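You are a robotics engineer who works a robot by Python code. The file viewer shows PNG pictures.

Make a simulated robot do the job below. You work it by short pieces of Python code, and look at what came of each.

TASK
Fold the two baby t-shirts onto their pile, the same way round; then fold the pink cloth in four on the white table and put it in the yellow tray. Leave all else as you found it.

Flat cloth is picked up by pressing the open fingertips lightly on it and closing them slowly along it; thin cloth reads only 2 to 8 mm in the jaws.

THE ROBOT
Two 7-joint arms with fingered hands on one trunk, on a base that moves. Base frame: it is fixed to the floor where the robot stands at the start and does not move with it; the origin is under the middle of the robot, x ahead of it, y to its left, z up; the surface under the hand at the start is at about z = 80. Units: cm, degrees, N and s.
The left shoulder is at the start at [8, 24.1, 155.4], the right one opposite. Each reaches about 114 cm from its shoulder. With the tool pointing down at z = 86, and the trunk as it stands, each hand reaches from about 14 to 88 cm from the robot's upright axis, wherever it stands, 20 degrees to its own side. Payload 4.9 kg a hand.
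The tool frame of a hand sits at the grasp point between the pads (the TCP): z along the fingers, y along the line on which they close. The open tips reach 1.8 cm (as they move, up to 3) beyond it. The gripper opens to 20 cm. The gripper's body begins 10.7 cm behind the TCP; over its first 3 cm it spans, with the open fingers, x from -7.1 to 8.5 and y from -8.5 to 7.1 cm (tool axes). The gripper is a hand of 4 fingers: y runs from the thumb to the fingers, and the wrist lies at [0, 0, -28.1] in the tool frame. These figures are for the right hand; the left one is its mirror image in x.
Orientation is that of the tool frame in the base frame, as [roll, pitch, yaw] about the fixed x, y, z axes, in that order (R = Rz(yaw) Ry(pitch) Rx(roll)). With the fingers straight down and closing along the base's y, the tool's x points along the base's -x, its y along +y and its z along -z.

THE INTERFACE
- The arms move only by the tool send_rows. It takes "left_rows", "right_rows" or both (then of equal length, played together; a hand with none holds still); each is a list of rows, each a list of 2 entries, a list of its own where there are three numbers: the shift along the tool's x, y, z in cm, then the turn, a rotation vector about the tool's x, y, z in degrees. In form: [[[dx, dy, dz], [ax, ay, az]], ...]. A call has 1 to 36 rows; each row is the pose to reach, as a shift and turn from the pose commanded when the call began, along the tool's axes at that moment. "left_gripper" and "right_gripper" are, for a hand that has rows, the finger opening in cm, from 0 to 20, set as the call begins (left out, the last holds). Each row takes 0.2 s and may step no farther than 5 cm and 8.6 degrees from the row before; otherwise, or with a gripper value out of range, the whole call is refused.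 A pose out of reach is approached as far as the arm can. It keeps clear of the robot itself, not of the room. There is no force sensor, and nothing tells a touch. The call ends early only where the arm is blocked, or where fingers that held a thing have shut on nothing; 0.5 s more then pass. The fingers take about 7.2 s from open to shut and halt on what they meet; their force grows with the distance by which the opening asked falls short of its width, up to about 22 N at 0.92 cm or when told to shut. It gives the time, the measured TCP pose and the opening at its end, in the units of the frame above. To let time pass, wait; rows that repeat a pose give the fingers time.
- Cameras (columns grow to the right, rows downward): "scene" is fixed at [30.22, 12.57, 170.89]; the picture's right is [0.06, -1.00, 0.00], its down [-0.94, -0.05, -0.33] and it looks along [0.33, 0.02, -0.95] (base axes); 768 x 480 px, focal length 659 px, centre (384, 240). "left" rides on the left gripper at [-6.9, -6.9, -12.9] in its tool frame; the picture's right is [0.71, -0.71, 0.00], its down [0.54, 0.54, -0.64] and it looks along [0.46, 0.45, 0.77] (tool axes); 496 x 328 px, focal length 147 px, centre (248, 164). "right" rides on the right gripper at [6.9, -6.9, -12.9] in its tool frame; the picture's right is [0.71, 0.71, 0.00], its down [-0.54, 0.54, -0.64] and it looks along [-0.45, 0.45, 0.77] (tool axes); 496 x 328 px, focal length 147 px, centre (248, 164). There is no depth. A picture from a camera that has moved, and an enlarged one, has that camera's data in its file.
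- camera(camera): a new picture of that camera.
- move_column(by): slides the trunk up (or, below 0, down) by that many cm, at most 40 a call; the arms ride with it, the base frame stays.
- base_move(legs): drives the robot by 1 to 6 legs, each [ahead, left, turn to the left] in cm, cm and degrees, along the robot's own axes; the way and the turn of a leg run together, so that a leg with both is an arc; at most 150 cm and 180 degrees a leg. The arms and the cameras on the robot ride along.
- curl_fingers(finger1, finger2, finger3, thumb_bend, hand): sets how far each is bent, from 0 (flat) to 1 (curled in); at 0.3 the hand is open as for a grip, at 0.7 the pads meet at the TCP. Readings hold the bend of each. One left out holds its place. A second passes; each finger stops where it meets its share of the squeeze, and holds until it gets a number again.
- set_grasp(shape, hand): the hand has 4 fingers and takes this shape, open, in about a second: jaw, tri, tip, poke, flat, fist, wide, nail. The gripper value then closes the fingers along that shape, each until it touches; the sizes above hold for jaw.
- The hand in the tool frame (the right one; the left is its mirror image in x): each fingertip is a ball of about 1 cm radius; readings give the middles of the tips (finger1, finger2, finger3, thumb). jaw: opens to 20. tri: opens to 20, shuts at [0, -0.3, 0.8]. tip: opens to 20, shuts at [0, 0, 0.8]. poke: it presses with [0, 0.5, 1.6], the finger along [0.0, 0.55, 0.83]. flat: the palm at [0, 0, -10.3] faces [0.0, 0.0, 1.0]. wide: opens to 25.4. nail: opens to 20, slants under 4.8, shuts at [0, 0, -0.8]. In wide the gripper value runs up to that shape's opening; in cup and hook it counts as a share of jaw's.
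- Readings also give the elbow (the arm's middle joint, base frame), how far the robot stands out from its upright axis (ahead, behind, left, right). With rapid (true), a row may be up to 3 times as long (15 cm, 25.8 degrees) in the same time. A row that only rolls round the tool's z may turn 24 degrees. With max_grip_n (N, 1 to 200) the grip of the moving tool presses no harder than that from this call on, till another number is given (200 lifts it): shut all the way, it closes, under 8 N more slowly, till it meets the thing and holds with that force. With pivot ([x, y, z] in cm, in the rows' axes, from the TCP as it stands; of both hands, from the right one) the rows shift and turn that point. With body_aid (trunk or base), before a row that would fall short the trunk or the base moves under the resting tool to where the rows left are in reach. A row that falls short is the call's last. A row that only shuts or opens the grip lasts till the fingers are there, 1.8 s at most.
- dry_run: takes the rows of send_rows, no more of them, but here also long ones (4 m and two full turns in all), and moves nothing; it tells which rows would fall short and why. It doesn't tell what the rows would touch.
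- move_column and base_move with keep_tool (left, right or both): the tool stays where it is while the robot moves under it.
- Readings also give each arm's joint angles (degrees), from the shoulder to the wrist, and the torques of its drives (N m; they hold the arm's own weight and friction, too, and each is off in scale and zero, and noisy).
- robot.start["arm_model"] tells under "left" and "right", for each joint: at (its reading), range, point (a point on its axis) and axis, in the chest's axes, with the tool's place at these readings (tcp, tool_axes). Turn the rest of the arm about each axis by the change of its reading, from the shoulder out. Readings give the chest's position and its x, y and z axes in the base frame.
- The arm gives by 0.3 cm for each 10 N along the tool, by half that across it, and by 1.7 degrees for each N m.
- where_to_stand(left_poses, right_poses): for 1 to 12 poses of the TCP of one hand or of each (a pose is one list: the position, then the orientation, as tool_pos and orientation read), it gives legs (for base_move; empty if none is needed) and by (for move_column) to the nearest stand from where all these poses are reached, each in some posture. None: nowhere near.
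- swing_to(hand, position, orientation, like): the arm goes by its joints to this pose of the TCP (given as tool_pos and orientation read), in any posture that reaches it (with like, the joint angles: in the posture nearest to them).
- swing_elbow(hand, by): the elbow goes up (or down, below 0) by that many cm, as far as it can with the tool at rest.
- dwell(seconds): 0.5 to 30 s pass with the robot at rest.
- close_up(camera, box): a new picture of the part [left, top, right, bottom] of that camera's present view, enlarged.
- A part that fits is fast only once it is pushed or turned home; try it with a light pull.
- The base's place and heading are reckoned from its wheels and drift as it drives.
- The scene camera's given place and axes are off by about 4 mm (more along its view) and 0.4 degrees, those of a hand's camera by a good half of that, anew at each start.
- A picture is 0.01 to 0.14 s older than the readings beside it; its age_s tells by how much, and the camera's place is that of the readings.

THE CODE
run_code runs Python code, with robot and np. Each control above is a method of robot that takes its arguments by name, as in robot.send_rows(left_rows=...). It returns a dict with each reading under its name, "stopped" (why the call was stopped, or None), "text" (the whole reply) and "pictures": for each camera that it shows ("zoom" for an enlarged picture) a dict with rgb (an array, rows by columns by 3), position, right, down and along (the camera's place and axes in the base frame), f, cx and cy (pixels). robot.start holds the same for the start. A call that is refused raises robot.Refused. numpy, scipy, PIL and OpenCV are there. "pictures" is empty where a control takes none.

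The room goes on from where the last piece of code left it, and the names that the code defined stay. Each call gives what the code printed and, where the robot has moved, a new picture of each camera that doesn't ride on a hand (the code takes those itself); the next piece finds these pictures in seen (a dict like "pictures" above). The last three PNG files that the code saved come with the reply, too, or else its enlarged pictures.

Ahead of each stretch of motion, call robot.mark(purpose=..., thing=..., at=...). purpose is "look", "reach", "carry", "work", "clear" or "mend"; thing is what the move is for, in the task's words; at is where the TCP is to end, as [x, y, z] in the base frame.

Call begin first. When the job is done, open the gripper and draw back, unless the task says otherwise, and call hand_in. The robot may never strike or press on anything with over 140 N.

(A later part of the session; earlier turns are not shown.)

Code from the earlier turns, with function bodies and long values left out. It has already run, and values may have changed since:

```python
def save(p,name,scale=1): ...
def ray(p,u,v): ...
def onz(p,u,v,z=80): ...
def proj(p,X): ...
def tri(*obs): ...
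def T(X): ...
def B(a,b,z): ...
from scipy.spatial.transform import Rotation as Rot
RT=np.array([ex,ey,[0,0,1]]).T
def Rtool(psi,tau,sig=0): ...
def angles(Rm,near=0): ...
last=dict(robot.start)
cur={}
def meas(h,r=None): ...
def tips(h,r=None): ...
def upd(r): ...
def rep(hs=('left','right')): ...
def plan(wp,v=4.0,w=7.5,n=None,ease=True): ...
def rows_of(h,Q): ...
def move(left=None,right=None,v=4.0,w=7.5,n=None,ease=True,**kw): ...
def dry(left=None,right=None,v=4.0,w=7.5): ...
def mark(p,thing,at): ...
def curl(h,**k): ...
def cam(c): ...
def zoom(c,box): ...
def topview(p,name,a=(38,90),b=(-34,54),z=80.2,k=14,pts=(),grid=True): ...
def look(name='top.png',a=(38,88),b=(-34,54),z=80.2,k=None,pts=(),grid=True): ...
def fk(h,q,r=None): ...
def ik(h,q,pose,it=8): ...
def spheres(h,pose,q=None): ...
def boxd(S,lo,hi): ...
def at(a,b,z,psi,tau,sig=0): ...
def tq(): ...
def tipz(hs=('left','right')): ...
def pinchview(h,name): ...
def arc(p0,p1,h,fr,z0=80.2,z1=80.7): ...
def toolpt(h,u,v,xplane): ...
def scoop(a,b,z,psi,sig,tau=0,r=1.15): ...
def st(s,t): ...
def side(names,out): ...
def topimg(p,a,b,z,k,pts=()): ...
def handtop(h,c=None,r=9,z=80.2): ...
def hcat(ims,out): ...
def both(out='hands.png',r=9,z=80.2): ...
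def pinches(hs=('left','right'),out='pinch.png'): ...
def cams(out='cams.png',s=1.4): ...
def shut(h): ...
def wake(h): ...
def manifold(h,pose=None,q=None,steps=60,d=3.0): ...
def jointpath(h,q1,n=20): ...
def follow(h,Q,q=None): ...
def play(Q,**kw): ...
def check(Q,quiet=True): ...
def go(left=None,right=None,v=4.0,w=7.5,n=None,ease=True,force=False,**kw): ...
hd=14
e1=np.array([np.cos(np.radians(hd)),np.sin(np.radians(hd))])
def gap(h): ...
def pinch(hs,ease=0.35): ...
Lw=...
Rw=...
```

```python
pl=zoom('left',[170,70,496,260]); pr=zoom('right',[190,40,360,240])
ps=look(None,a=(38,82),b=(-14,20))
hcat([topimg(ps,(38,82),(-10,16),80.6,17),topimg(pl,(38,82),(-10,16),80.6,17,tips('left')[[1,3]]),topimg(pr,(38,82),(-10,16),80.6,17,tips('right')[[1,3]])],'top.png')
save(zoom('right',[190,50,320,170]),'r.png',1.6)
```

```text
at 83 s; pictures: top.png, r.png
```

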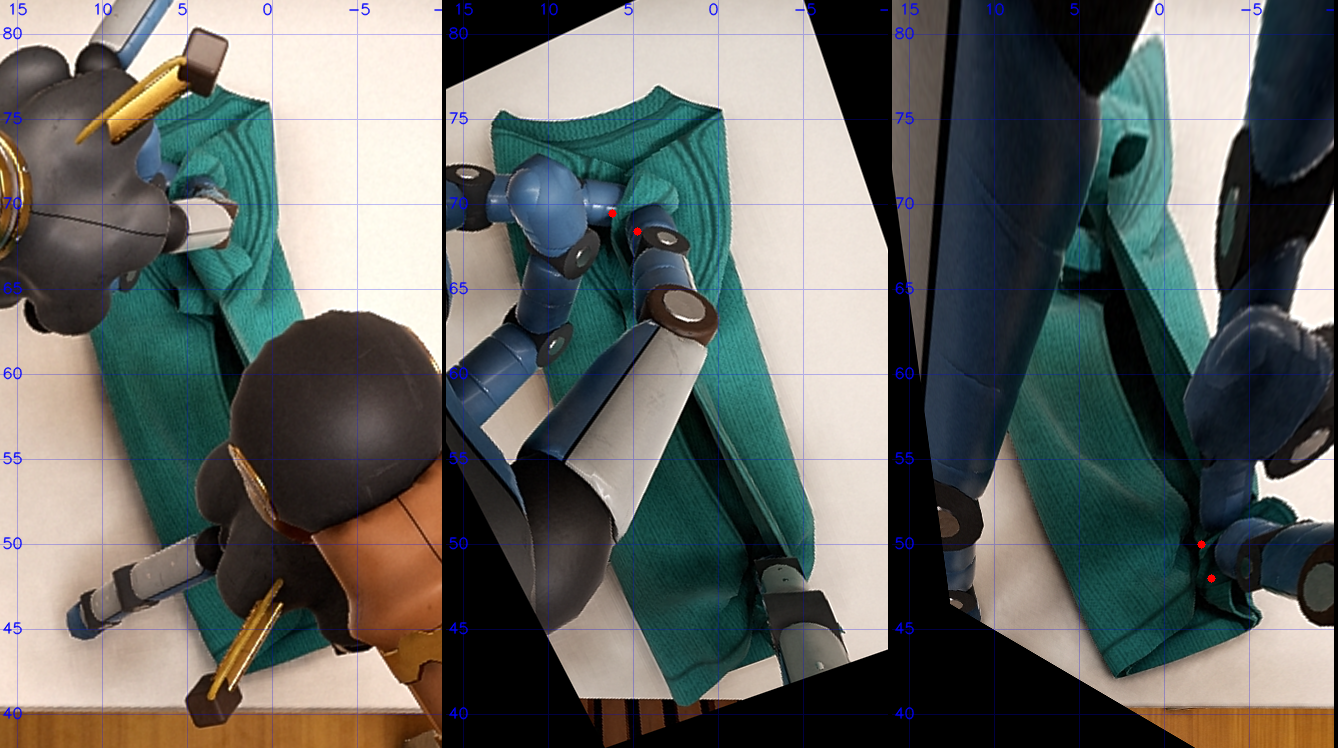

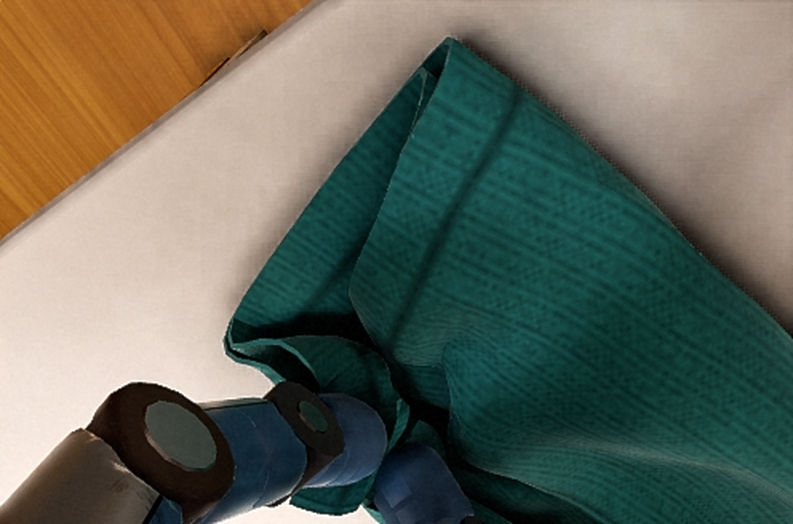

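```python
mark('clear','teal baby t-shirt',at(62,20,88,58,37,10))
curl('right',finger2=0.61,thumb_bend=0.61); curl('left',finger2=0.6,thumb_bend=0.66)
pinches(out='p1.png')
go(left=[at(*st(25.2,14.5),83.8,58,37,24),at(66,14,87,58,37,18),at(61,22,88,58,37,10)],right=[at(*st(3.7,9.8),84.5,14,5),at(47,-8,88,14,-15),at(46,-15,88,14,-30)],v=3)
look('top.png',a=(38,82),b=(-14,20)); cams()
```

```text
9 rows OK {'r table': (2.4, 0), 'r lim': (3.9, 8)}
at 88 s; pictures: scene, p1.png, top.png, cams.png
```

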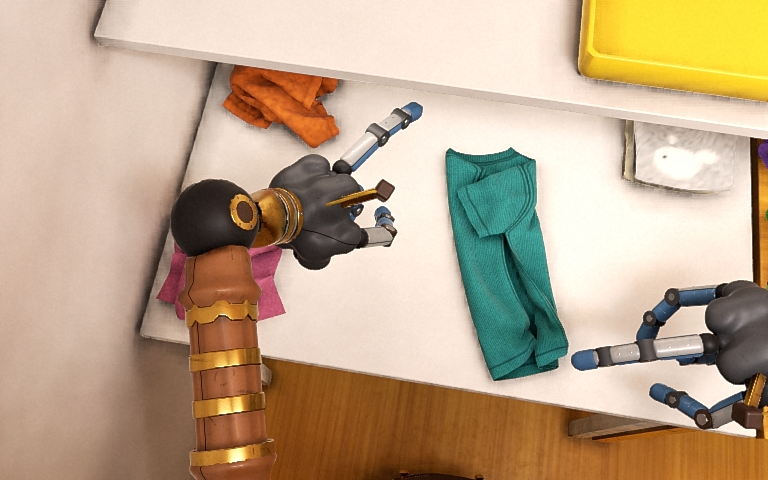

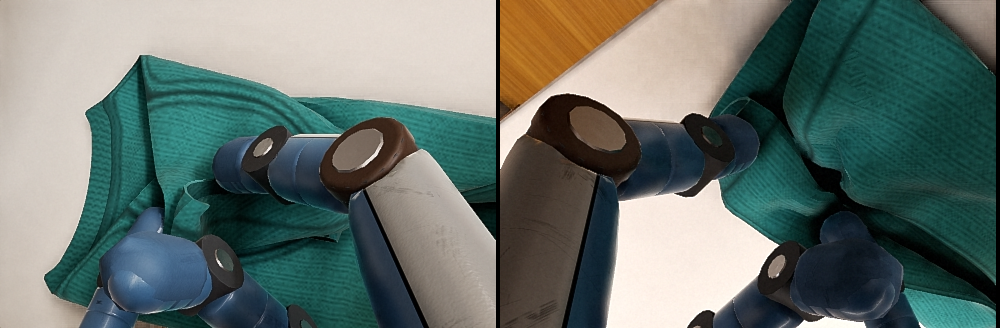

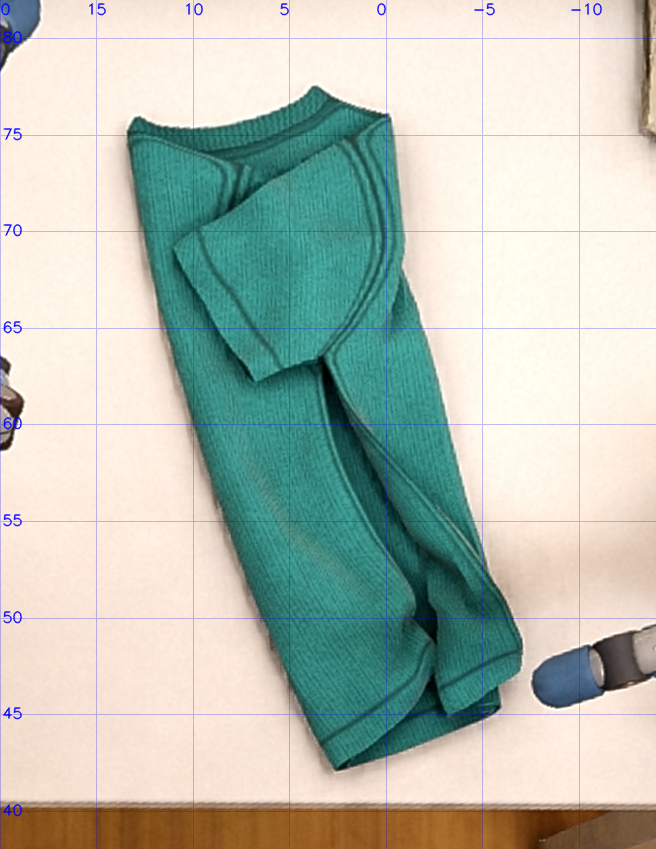

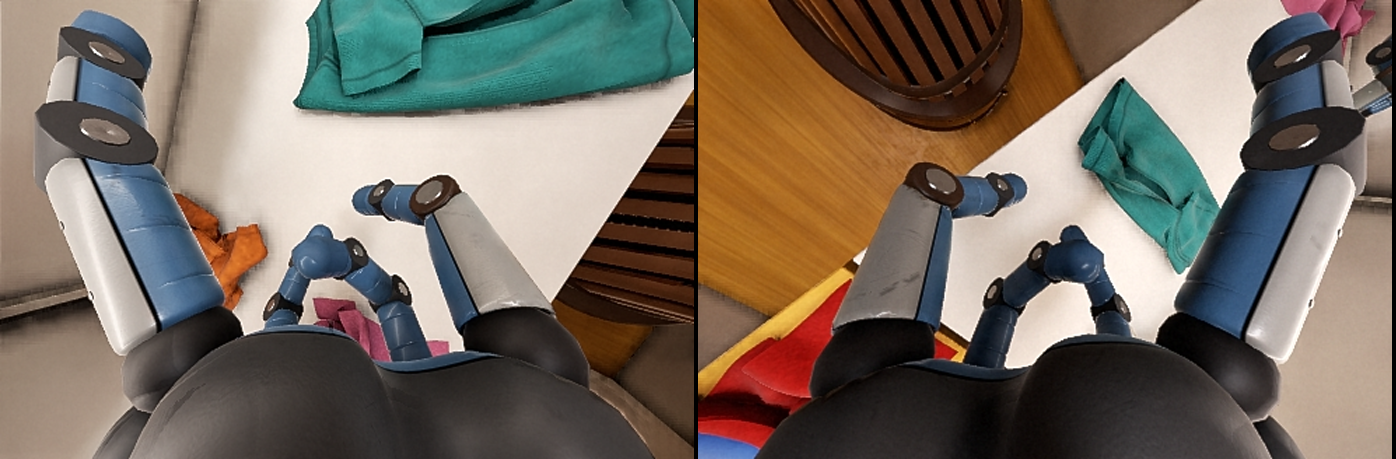

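```python
def euler_of(p): return Rot.from_matrix(RT@Rtool(*p[3:])).as_euler('xyz',degrees=True)
for b_ in(-4,-10):
  for sg in(60,75):
    wp=dict(right=[(42,-14,90,60,-15,0),(38,b_-3,90,130,0,15),(34,b_,85,175,0,sg-20),(37,b_,80.5,180,0,sg)])
    Q=plan(wp); print(b_,sg); r=robot.dry_run(right_rows=rows_of('right',Q['right'][:36])); print('  ',len(Q['right']),r['text'].split('\n')[0][:400]); check(Q,quiet=False)
```

```text
-4 60
   29 right hand would fall short: row 27, 28, 29 (row 27: the arm would meet the robot's body; short by 0.3 cm and 47.0 degrees; another posture of the arm reaches the last pose; with body_aid the robot looks for a place from which the rows are in reach)
29 rows BAD {'r shelf': (11.0, 2), 'r wall': (41.9, 0), 'r table': (3.4, 28), 'r ik': (-1.1, 5), 'r lim': (0.0, 3), 'arms': (17.4, 22)} {'right': [-52.0, -29.0, -10.0, 96.0, -73.0, -61.0, -79.0]}
-4 75
   30 right hand would fall short: row 27, 28, 29, 30 (row 27: the arm would meet the robot's body; short by 0.2 cm and 57.0 degrees; another posture of the arm reaches the last pose; with body_aid the robot looks for a place from which the rows are in reach)
30 rows BAD {'r shelf': (11.0, 2), 'r wall': (41.9, 0), 'r table': (3.5, 29), 'r ik': (-1.1, 5), 'r lim': (0.0, 3), 'arms': (15.3, 23)} {'right': [-57.0, -25.0, -12.0, 82.0, -90.0, -71.0, -61.0]}
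-10 60
   29 right hand would fall short: row 27, 28, 29 (row 27: the arm would meet the robot's body; short by 0.2 cm and 28.0 degrees; another posture of the arm reaches the last pose; with body_aid the robot looks for a place from which the rows are in reach)
29 rows BAD {'r shelf': (11.0, 2), 'r wall': (41.9, 0), 'r table': (3.4, 28), 'r ik': (-1.1, 5), 'r lim': (0.0, 3), 'arms': (23.1, 23)} {'right': [-47.0, -36.0, -8.0, 99.0, -76.0, -53.0, -78.0]}
-10 75
   30 right hand would fall short: row 27, 28, 29, 30 (row 27: the arm would meet the robot's body; short by 0.2 cm and 48.0 degrees; another posture of the arm reaches the last pose; with body_aid the robot looks for a place from which the rows are in reach)
30 rows BAD {'r shelf': (11.0, 2), 'r wall': (41.9, 0), 'r table': (3.5, 29), 'r ik': (-1.1, 5), 'r lim': (0.0, 3), 'arms': (21.1, 23)} {'right': [-53.0, -31.0, -9.0, 85.0, -95.0, -65.0, -58.0]}
at 88 s; pictures: scene
```

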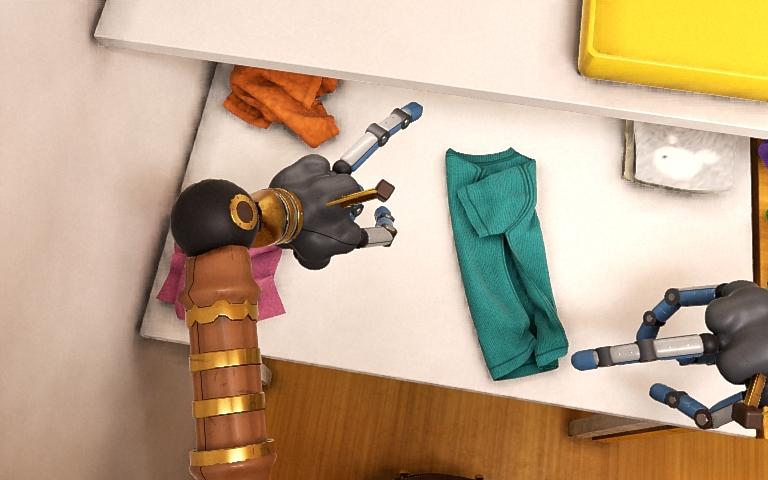

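```python
for b_ in(-13,-17,-21):
  for sg in(55,70):
    wp=dict(right=[(44,-17,89,70,-8,0),(39,b_,89,135,0,12),(35,b_,85,177,0,sg-20),(37,b_,80.5,180,0,sg)])
    Q=plan(wp); r=robot.dry_run(right_rows=rows_of('right',Q['right'][:36])); q,e=follow('right',Q['right']); print(b_,sg,len(Q['right']),r['text'].split('\n')[0][:260],q.round(0),fk('right',q)[2][3].round(0))
```

```text
-13 55 29 every row is in reach [  -5.  -43.  -12.  104.  -76.  -21. -100.] [-17. -27. 120.]
-13 70 30 right hand would fall short: row 27, 28, 29, 30 (row 27: the arm would meet the robot's body; short by 0.1 cm and 25.0 degrees; another posture of the arm reaches the last pose; with body_aid the robot looks for a place from which the rows are in reach) [ -22.  -39.  -11.   91. -112.  -40.  -56.] [-12. -34. 118.]
-17 55 29 right hand would fall short: row 28, 29 (row 28: the arm would meet the robot's body; short by 0.1 cm and 18.0 degrees; another posture of the arm reaches the last pose; with body_aid the robot looks for a place from which the rows are in reach) [   7.  -46.   -8.  105.  -63.   -8. -120.] [-19. -22. 121.]
-17 70 30 right hand would fall short: row 28 (row 28: the arm would meet the robot's body; short by 1.9 cm and 9.0 degrees; another posture of the arm reaches the last pose; with body_aid the robot looks for a place from which the rows are in reach) [ -28.  -41.   -6.   92. -110.  -40.  -54.] [-12. -37. 119.]
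-21 55 29 right hand would fall short: row 28, 29 (row 28: the arm would meet the robot's body; short by 0.0 cm and 14.0 degrees; another posture of the arm reaches the last pose; with body_aid the robot looks for a place from which the rows are in reach) [   5.  -46.   -3.  105.  -42.   -5. -138.] [-19. -23. 121.]
-21 70 30 every row is in reach [  39.  -45.   -2.   93.  -60.   33. -138.] [-14.  -7. 121.]
at 88 s; pictures: scene
```

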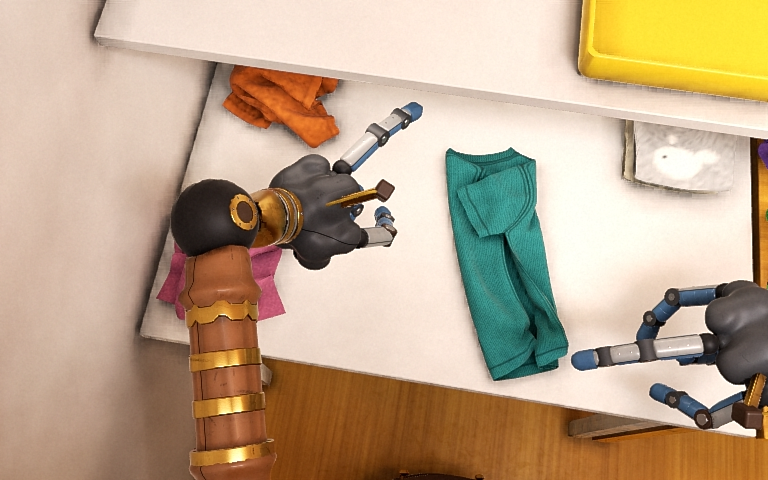

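```python
for b_ in(-3,-8,-13):
  for sg in(42,50):
    wp=dict(right=[(44,-15,89,70,-8,0),(39,b_-2,88,135,0,12),(34,b_,83,177,0,sg-8),(34.5,b_,80,180,0,sg),(38.5,b_,80.5,180,0,sg)])
    Q=plan(wp); r=robot.dry_run(right_rows=rows_of('right',Q['right'][:36])); q,e=follow('right',Q['right']); print(b_,sg,len(Q['right']),r['text'].split('\n')[0][:160],q.round(0),fk('right',q)[2][3].round(0))
```

```text
-3 42 28 every row is in reach [ -26.  -30.  -16.  106.  -46.  -52. -115.] [ -7. -32. 115.]
-3 50 29 right hand would fall short: row 27, 28, 29 (row 27: the arm would meet the robot's body; short by 0.4 cm and 47.0 degrees; another posture of the arm reaches t [ -27.  -31.  -17.  102.  -61.  -49. -102.] [ -7. -33. 115.]
-8 42 28 every row is in reach [ -24.  -35.  -11.  109.  -43.  -46. -120.] [ -9. -33. 116.]
-8 50 29 right hand would fall short: row 27 (row 27: the arm would meet the robot's body; short by 0.1 cm and 8.0 degrees; another posture of the arm reaches the last p [ -24.  -36.  -13.  105.  -60.  -41. -106.] [-10. -34. 117.]
-13 42 28 every row is in reach [ -20.  -39.   -6.  111.  -38.  -40. -127.] [-12. -34. 118.]
-13 50 29 right hand would fall short: row 27, 28, 29 (row 27: the arm would meet the robot's body; short by 0.2 cm and 25.0 degrees; another posture of the arm reaches t [ -17.  -40.   -9.  107.  -56.  -32. -112.] [-14. -33. 119.]
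at 88 s; pictures: scene
```

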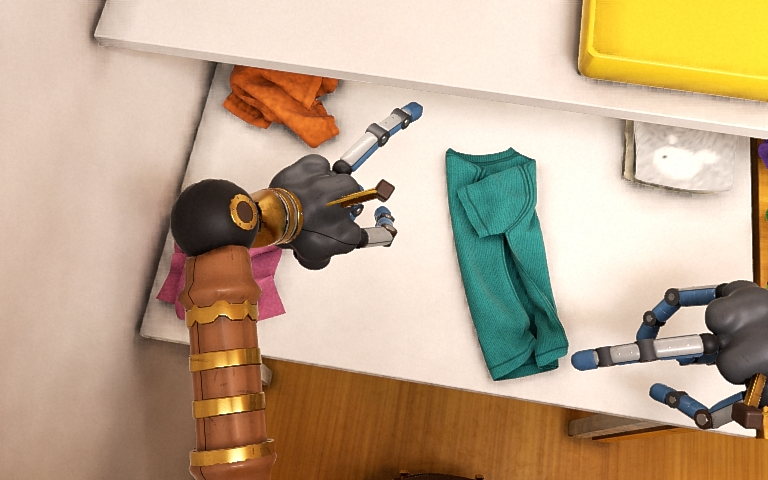

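```python
mark('reach','teal baby t-shirt',at(58,1.4,80.4,15,40))
curl('left',finger2=0.6,thumb_bend=0.6); curl('right',finger2=0.69,thumb_bend=0.44)
go(left=[at(59,9,86.5,35,39,4),at(58,1.8,84,15,40),at(58,1.4,81.4,15,40)],right=[(43,-18,89.5,55,-12,0),(39,-18,89,100,-3,5),(36,-17,88,130,0,12)])
move(left=[at(58,1.4,80.35,15,40)],v=0.5); tipz(['left'])
```

```text
19 rows OK {'r ik': (-0.1, 4), 'r lim': (0.0, 3)} 
   left tip bottoms [80.46 80.38] dz 0.01 dang [ 0.3 -0.1 -0.4] gap 4.97 [0.07, 0.6, 1.0, 0.6]
at 96 s; pictures: scene
```

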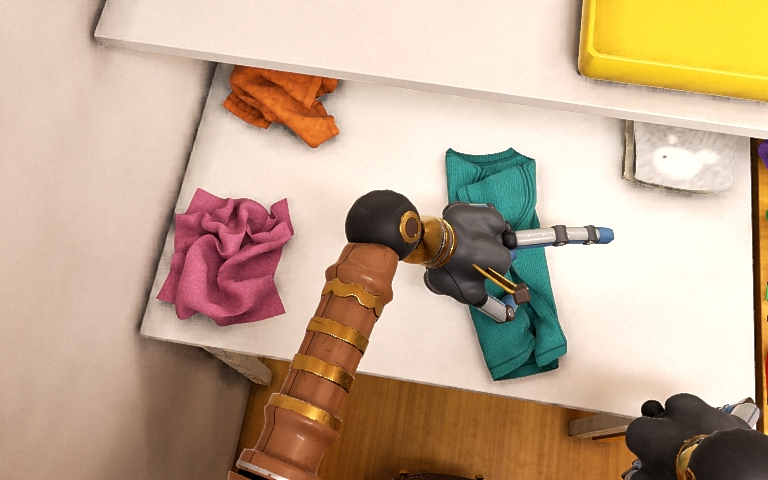

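```python
move(left=[at(58,1.4,80.17,15,40)],n=1); tipz(['left'])
mark('work','teal baby t-shirt',at(49.9,-5.5,80.17,0,40))
go(left=[at(49.9,-5.5,80.17,0,40)],v=1.3,w=3); tipz(['left'])
look('top.png',a=(30,76),b=(-22,14))
```

```text
left tip bottoms [80.39 80.26] dz 0.08 dang [ 0.4 -0.1 -0.5] gap 4.89 [0.07, 0.6, 1.0, 0.6]
11 rows OK {} 
   left tip bottoms [80.38 80.21] dz 0.07 dang [ 0.2  0.1 -0.4] gap 4.79 [0.07, 0.6, 1.0, 0.6]
at 99 s; pictures: scene, top.png
```

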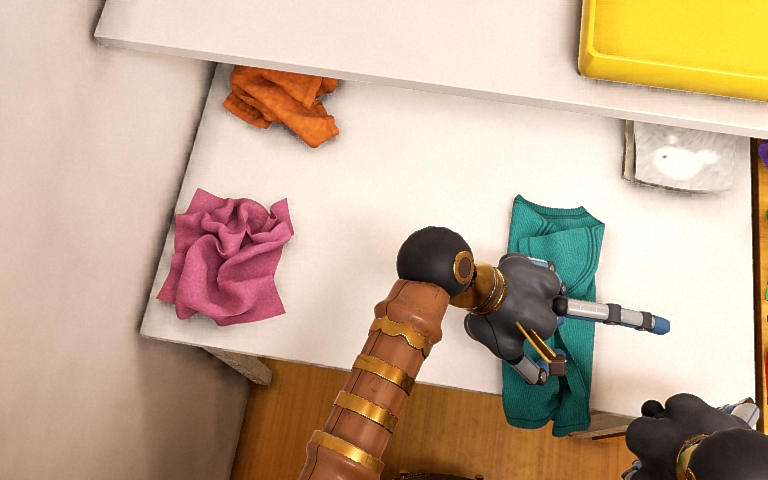

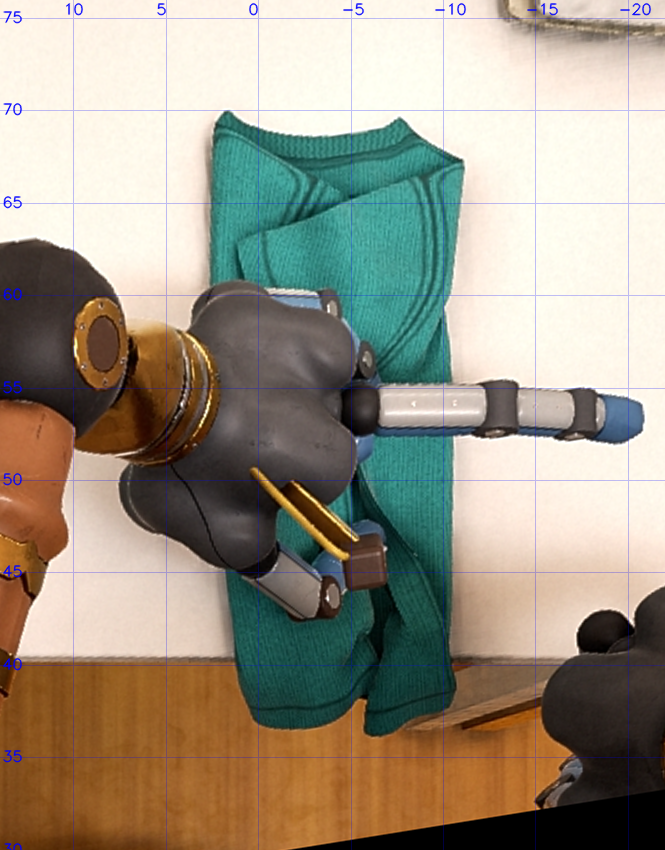

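```python
wp=dict(left=[at(50,-4,85,0,40),at(52,6,88,0,40),at(52,12,88,0,40)],right=[(35,-14,87,150,0,20),(34,-9,85,170,0,30),scoop(33.6,-5.5,80.5,180,38)])
Q=dry(**wp)
mark('reach','teal baby t-shirt',scoop(38.4,-5.5,80.2,180,43))
if check(Q): play(Q)
rep(['right']); pr=cam('right'); save(pr,'r.png',2); pl=cam('left'); save(pl,'l.png',2); ps=zoom('scene',[470,350,630,450]); save(ps,'z.png')
```

```text
10 rows: every row is in reach
left fingertips at the last pose, as now bent (base frame): [[51.9, -2.8, 99.2], [56.2, 6.2, 89.1], [53.1, 8.9, 95.6], [49.5, 7.0, 88.9]]
right fingertips at the last pose, as now bent (base frame): [[31.2, -22.8, 82.6], [32.7, -8.9, 80.4], [29.5, -11.2, 86.3], [39.6, -9.6, 85.8]]
10 rows OK {} 
right pose [ 34.02  -5.6   81.75 180.1   -0.    37.8 ] err [ 0.01 -0.1  -0.09] w 14.48 bend [0.01, 0.69, 1.0, 0.44]
   wrist [ 16.8   -5.63 103.95] elbow [ -8.39 -36.13 116.7 ] q [-31.2, -35.7, -13.5, 112.6, -42.2, -56.1, -116.4]
t 102.1 stopped None
at 102 s; pictures: scene, r.png, l.png, z.png
```

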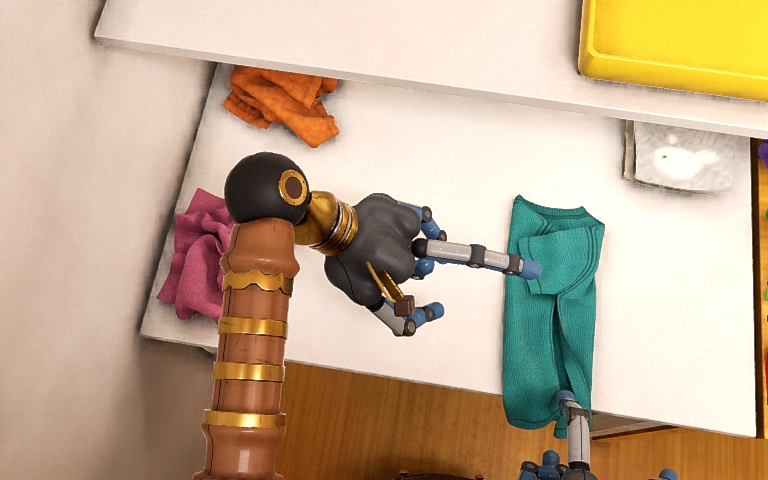

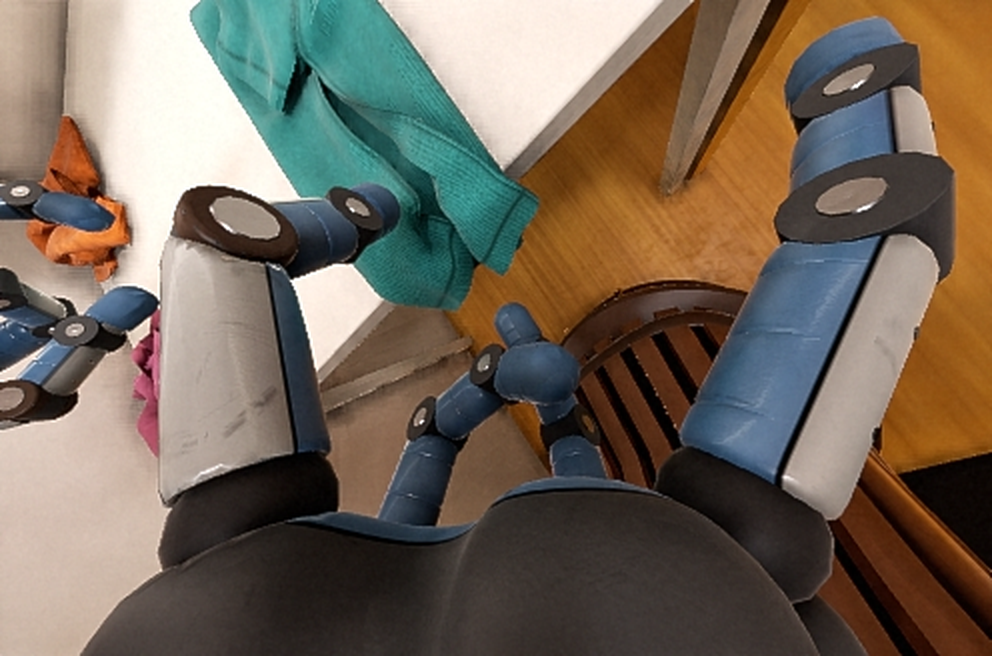

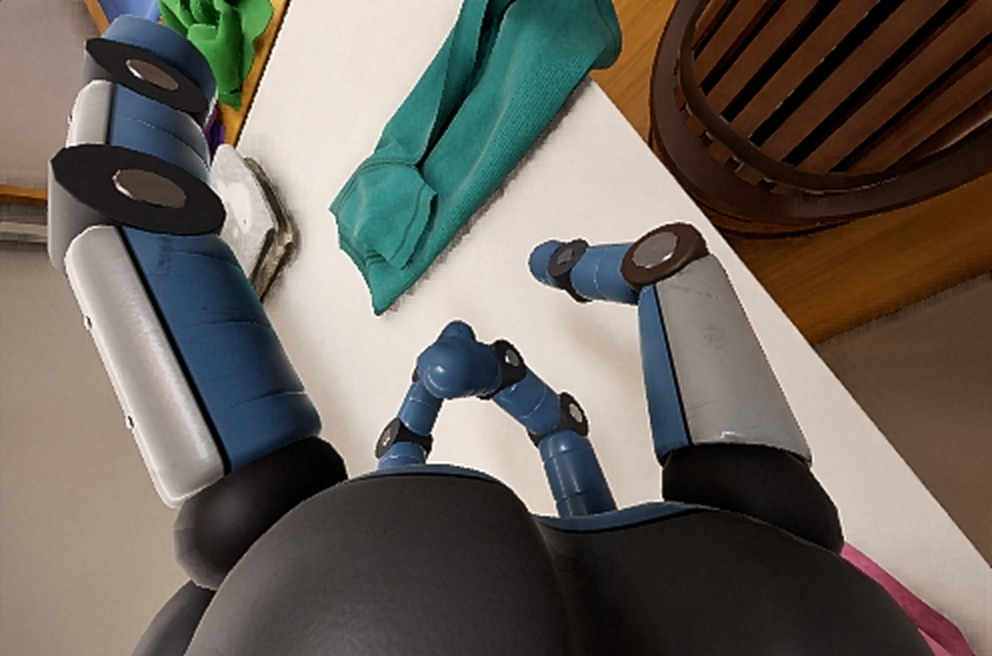

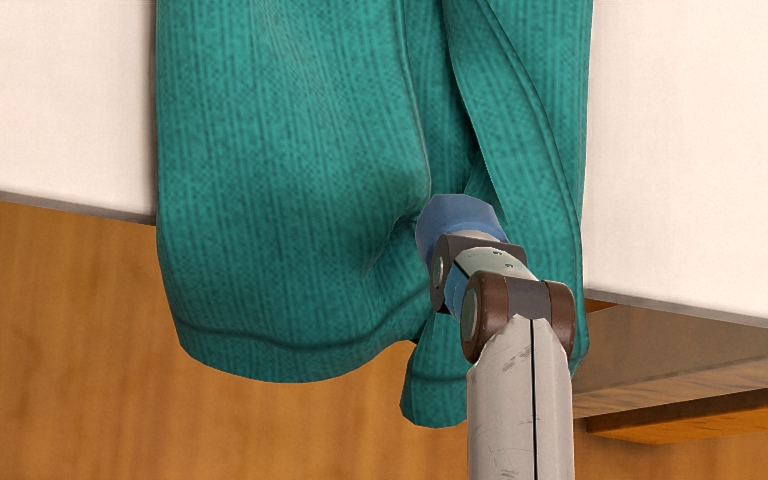

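```python
for nm,(a,b_) in dict(rcorner=((402,412),(503,275)),rcrease=((588,345),(538,203)),notch=((415,342),(478,263))).items():
    X,e=tri((ps,a[0],a[1]),(pr,b_[0]/2,b_[1]/2)); print(nm,T(X),e)
X,e=tri((ps,182,347),(pl,304,34)); print('lcrease',T(X),e)
print(T(pr['position']))
hcat([zoom('right',[170,70,300,170])['rgb'],zoom('left',[255,0,335,55])['rgb']],'z.png')
```

```text
rcorner [36.28 -6.2  78.95] [array([-1.3,  3.3]), array([-0.3, -0.7])]
rcrease [ 38.44 -10.77  79.38] [array([-13.7,  16.8]), array([-0.8, -5.7])]
notch [37.78 -5.94 80.36] [array([-7. , 13.4]), array([-1.2, -3.3])]
lcrease [37.75 -0.91 74.73] [array([ 7.4, -6.6]), array([ 1.9, -0.3])]
[ 31.64 -12.55  96.22]
at 102 s; pictures: z.png
```

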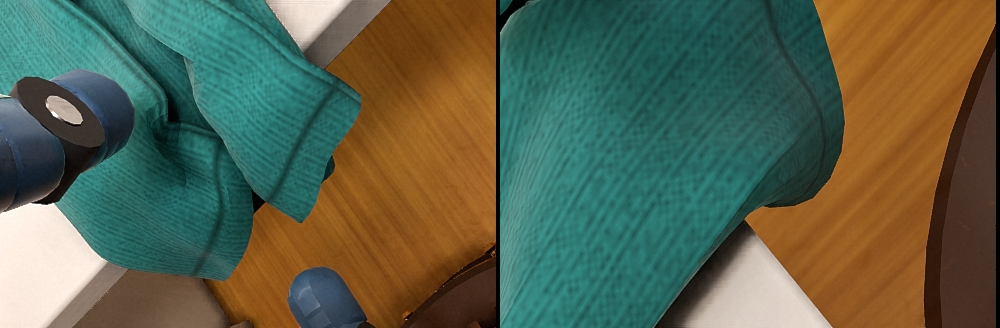

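```python
r=upd(robot.set_grasp(shape='tip',hand='right')); print(r['time'],r['right_bend'],r['right_fingertips'])
curl('right',finger2=0.69,thumb_bend=0.22); print(last['time'],last['right_bend'],last['right_fingertips'])
W=[scoop(34.5,-5.3,76,180,41),scoop(36.5,-5.3,73.8,180,42),scoop(39.6,-5.3,74.0,180,42),scoop(39.3,-5.3,77,180,42),scoop(38.6,-5.3,80.3,180,42)]
Q=dry(right=W,v=1.5); check(Q,quiet=False)
```

```text
103.0 [0.0, 0.31, 0.0, 0.32] [[14.61, 0.02, -1.34], [0.01, 10.74, 0.93], [-14.02, -0.06, -0.77], [-0.01, -10.82, 0.85]]
104.4 [0.0, 0.44, 0.0, 0.31] [[14.61, 0.02, -1.34], [0.04, 7.2, 1.6], [-14.59, -0.08, -1.27], [-0.05, -12.13, 0.23]]
14 rows: every row is in reach
right fingertips at the last pose, as now bent (base frame): [[35.8, -23.7, 82.6], [33.9, -8.8, 75.6], [38.7, 5.4, 82.5], [47.3, -10.1, 89.6]]
14 rows OK {'r shelf': (26.6, 13), 'r wall': (42.2, 3), 'r table': (0.3, 8), 'r ik': (-0.0, 13), 'r lim': (30.7, 0), 'arms': (10.4, 13)} {'right': [-31.0, -32.0, -11.0, 109.0, -44.0, -53.0, -116.0]}
at 104 s; pictures: scene
```

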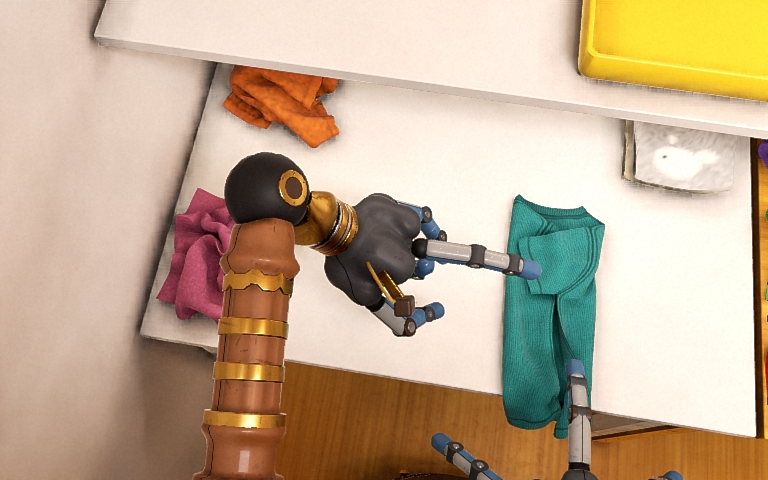

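```python
go(right=[scoop(34.2,-5.3,76.5,180,41),scoop(35.6,-5.3,73.8,180,42)],v=1.5); print(last['right_bend']); print(tips('right'))
save(cam('right'),'r.png',2)
```

```text
7 rows OK {} 
[0.0, 0.65, 0.0, 0.31]
[[ 34.94 -19.95  76.1 ]
 [ 35.1   -5.36  73.01]
 [ 35.06   9.25  76.11]
 [ 45.41  -5.35  83.74]]
at 106 s; pictures: scene, r.png
```

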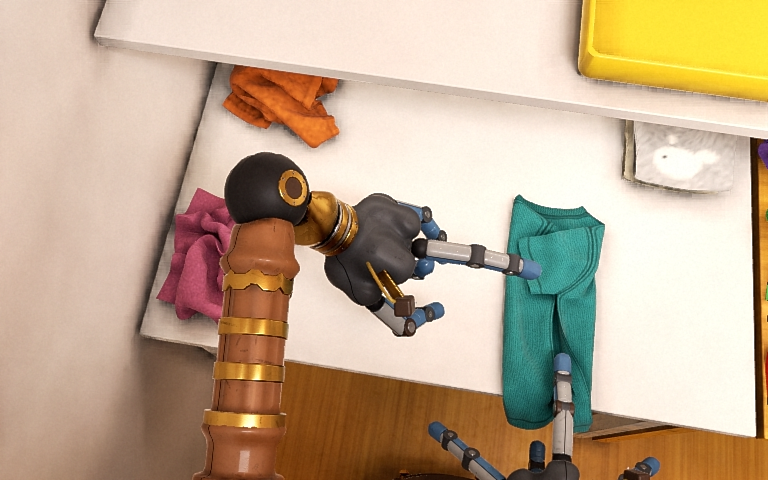

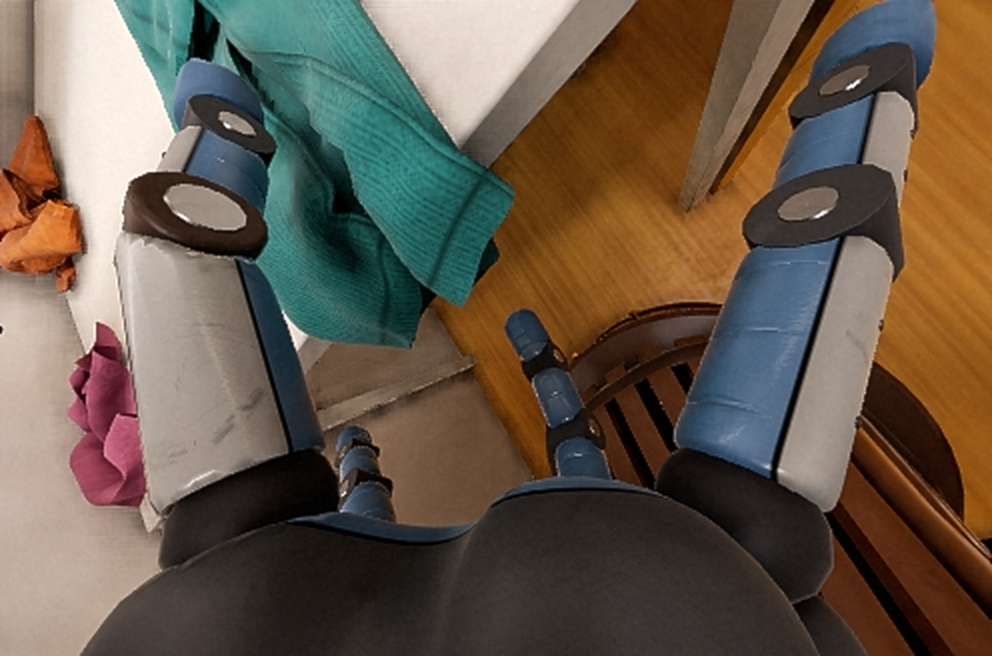

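```python
go(right=[scoop(39.2,-5.3,74.0,180,42),scoop(39.1,-5.3,77,180,42),scoop(38.6,-5.3,80.3,180,42)],v=1.3); print(last['right_bend']); print(tips('right'),meas('right')-cur['right'])
cams()
```

```text
10 rows OK {'r table': (0.7, 3)} 
[0.0, 0.69, 0.0, 0.25]
[[ 38.   -19.95  82.62]
 [ 38.53  -5.32  80.09]
 [ 38.12   9.25  82.63]
 [ 48.56  -5.36  90.37]] [-0.01 -0.04 -0.03  0.    0.   -0.4 ]
at 109 s; pictures: scene, cams.png
```

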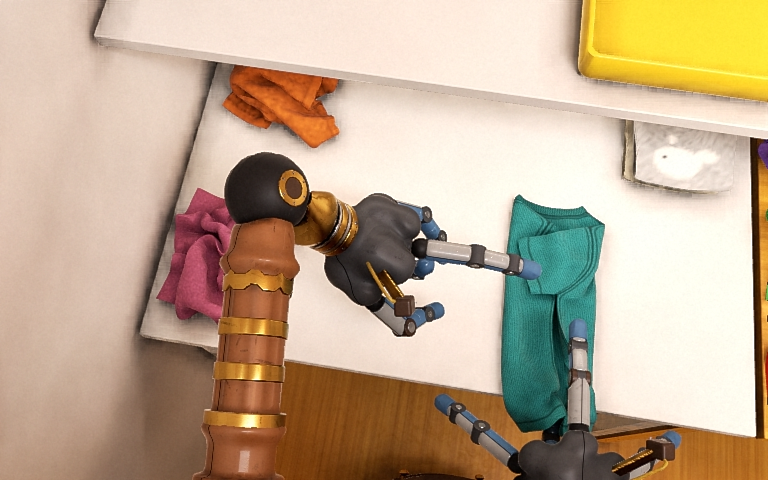

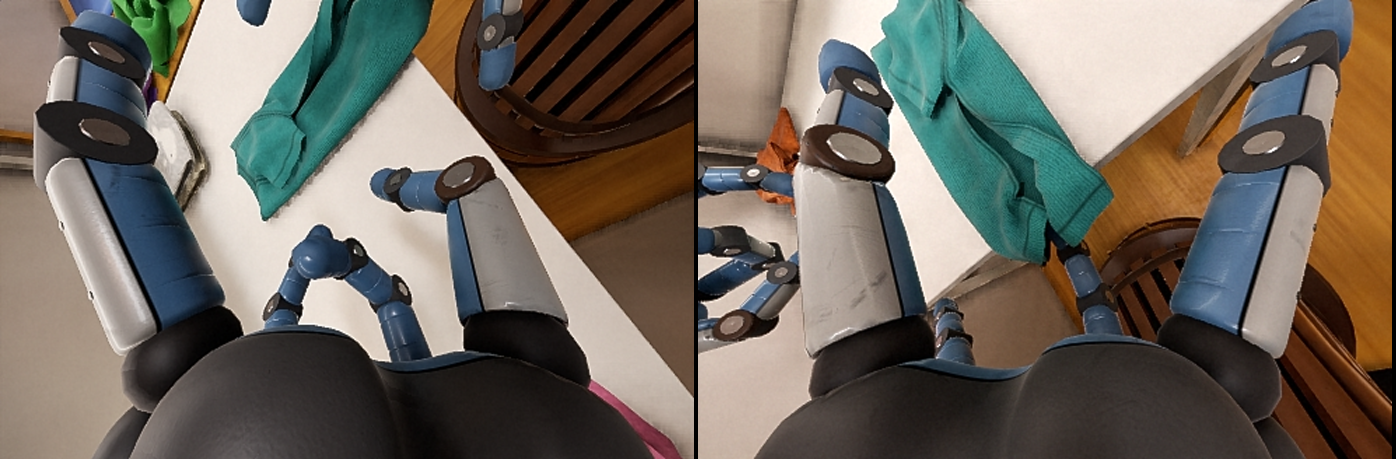

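```python
z0=zoom('right',[200,110,320,215])['rgb']
curl('right',finger2=0.71,thumb_bend=0.72); print(last['time'],last['right_bend'],gap('right'))
def settle(h,tmax=4):
    t=0; g=gap(h)
    while t<tmax and g>0.9:
        upd(robot.dwell(seconds=0.5)); t+=0.5; g2=gap(h)
        if abs(g2-g)<0.1: break
        g=g2
    print(h,'gap',round(gap(h),2),last[h+'_bend'],np.array(last[h+'_fingertips'])[[1,3]].tolist())
settle('right')
hcat([z0,zoom('right',[200,110,320,215])['rgb']],'z.png')
```

```text
109.9 [0.0, 0.71, 0.0, 0.6] 4.377342706801948
right gap 0.18 [0.0, 0.69, 0.0, 0.7] [[-0.03, 1.08, 0.79], [-0.01, -1.1, 0.81]]
at 111 s; pictures: scene, z.png
```

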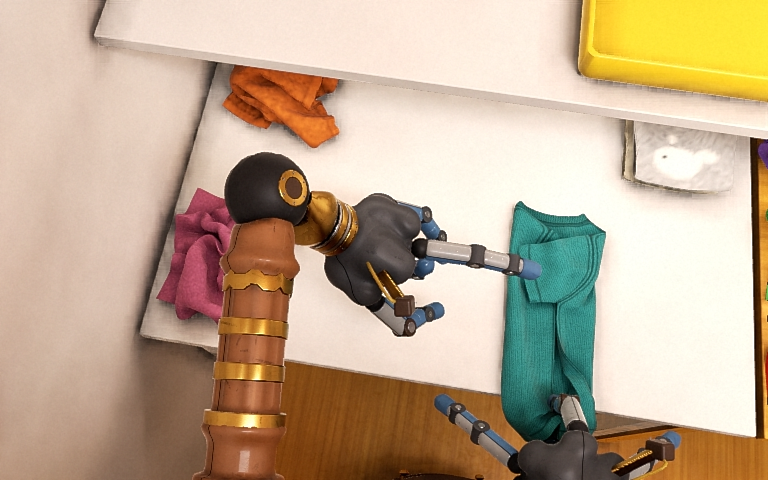

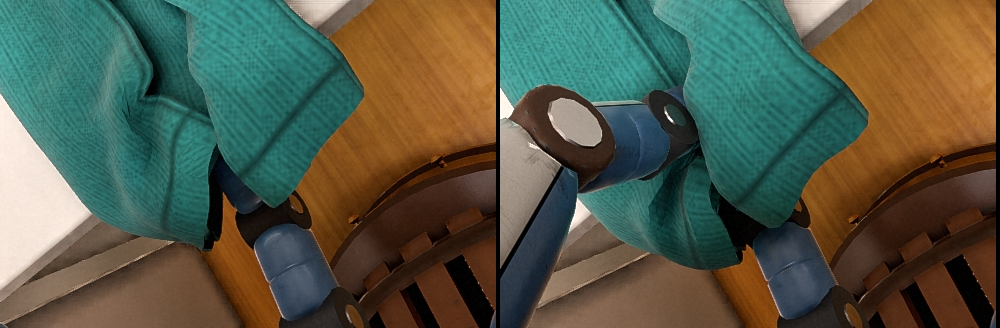

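```python
def pc(a,b,z,psi,tau,sig): return at(a,b,z-1.0,psi,tau,sig)   # pinch centre at (a,b,z)
Rw=[pc(39.6,-5.3,83.5,180,0,41),pc(41.6,-5.2,87.3,180,0,37),pc(45.8,-5.1,90.4,180,0,29),pc(51.5,-5,91.2,180,0,19),pc(56.5,-5,89.6,180,0,13)]
Lw=[at(51,17,88,0,35),at(50,21,88,0,30),at(49,24,88,0,27),at(48.5,25,88,0,25),at(48.5,25.5,88,0,25)]
mark('work','teal baby t-shirt',pc(62,-5,85,180,0,10))
go(left=Lw,right=Rw,v=2.0,w=5); print(gap('right')); cams(); look('top.png',a=(36,76),b=(-22,14))
```

```text
16 rows OK {'r table': (2.6, 0), 'arms': (2.9, 10)} 
0.24510578815342265
at 115 s; pictures: scene, cams.png, top.png
```

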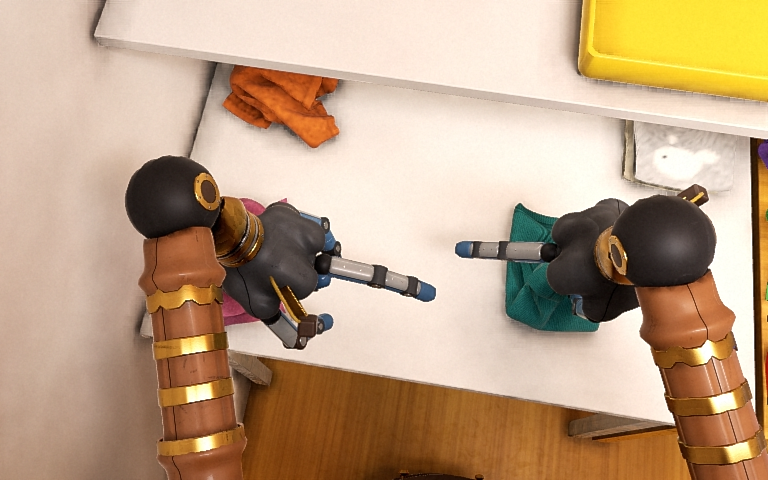

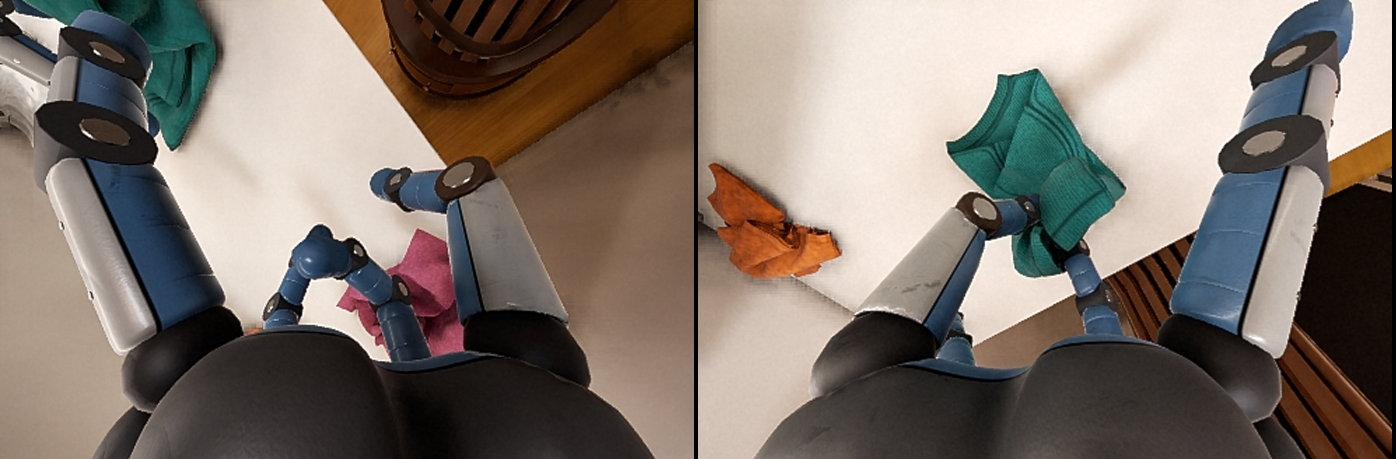

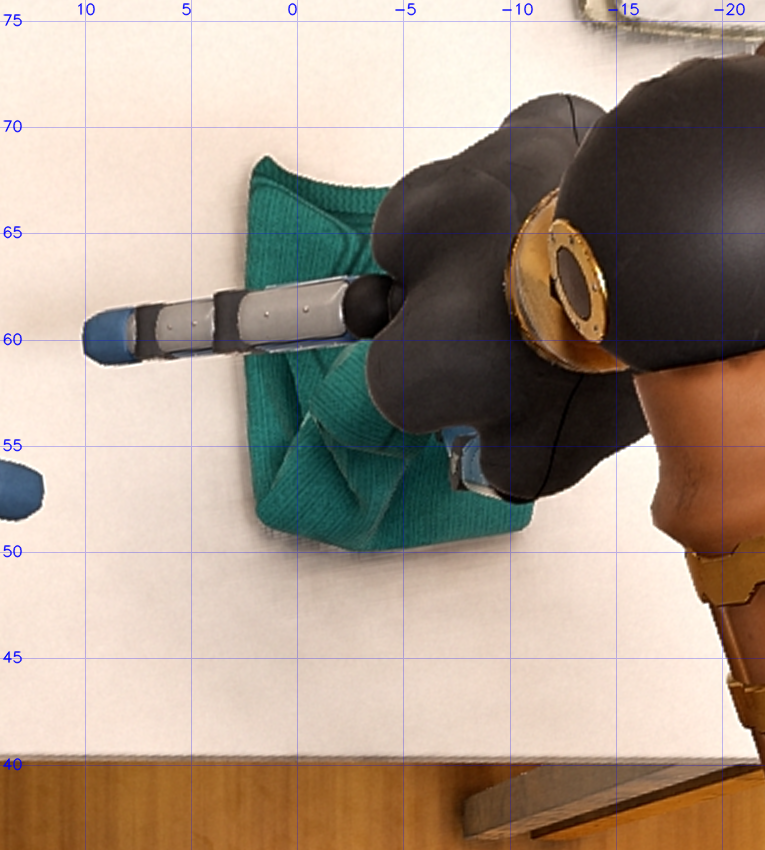

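```python
go(right=[pc(59.8,-4.8,87.5,180,0,11),pc(62.2,-4.7,84.8,180,0,10)],v=1.6); print(gap('right'))
hcat([zoom('right',[150,30,340,220])['rgb'],zoom('left',[0,0,200,140])['rgb']],'z.png'); look('top.png',a=(42,74),b=(-20,10))
```

```text
7 rows OK {'r shelf': (3.9, 6)} 
0.24510578815342443
at 117 s; pictures: scene, z.png, top.png
```

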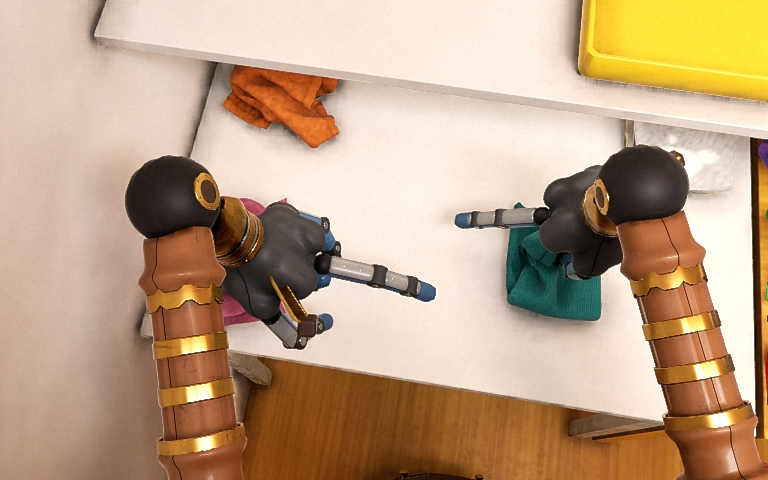

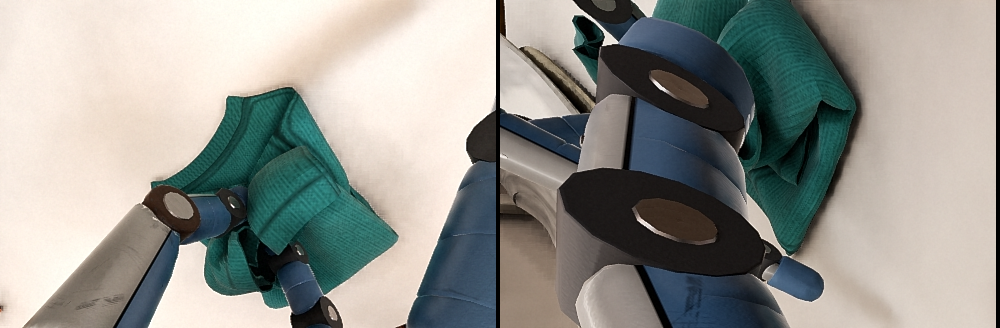

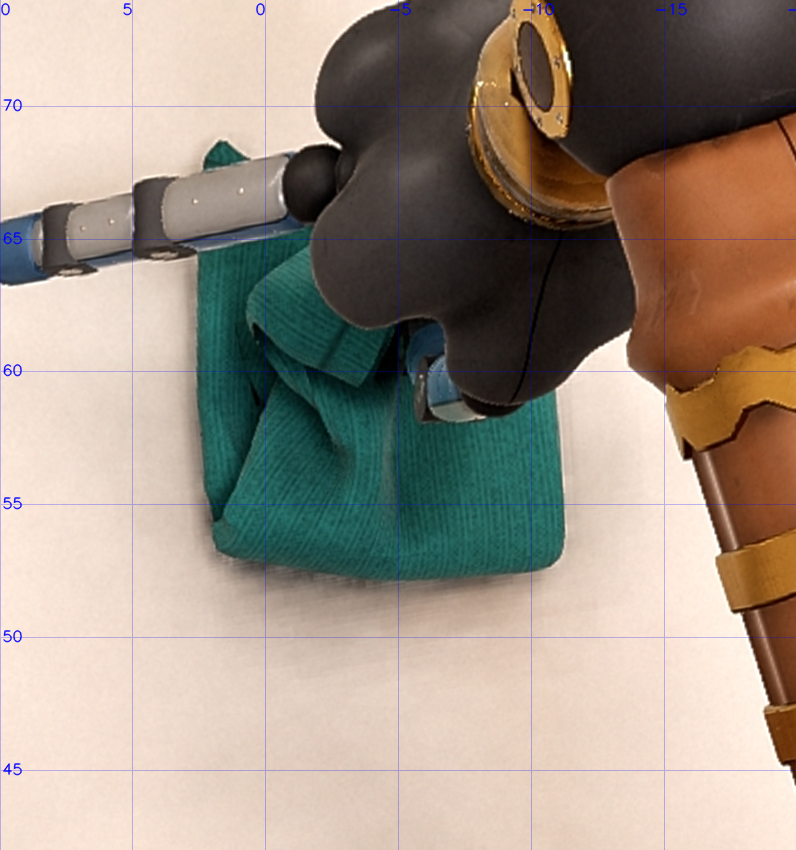

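```python
mark('clear','teal baby t-shirt',pc(66,-4.7,90,180,0,25))
curl('right',thumb_bend=0.42); upd(robot.dwell(seconds=0.5)); print(last['right_bend'])
z0=zoom('right',[150,30,340,220])['rgb']
go(right=[pc(64.5,-4.7,85.6,180,0,15),pc(67,-4.7,86.0,180,0,22)],v=1.5)
hcat([z0,zoom('right',[150,30,340,220])['rgb']],'z.png')
```

```text
[0.0, 0.71, 0.0, 0.46]
6 rows OK {'r shelf': (3.9, 0)}
at 120 s; pictures: scene, z.png
```

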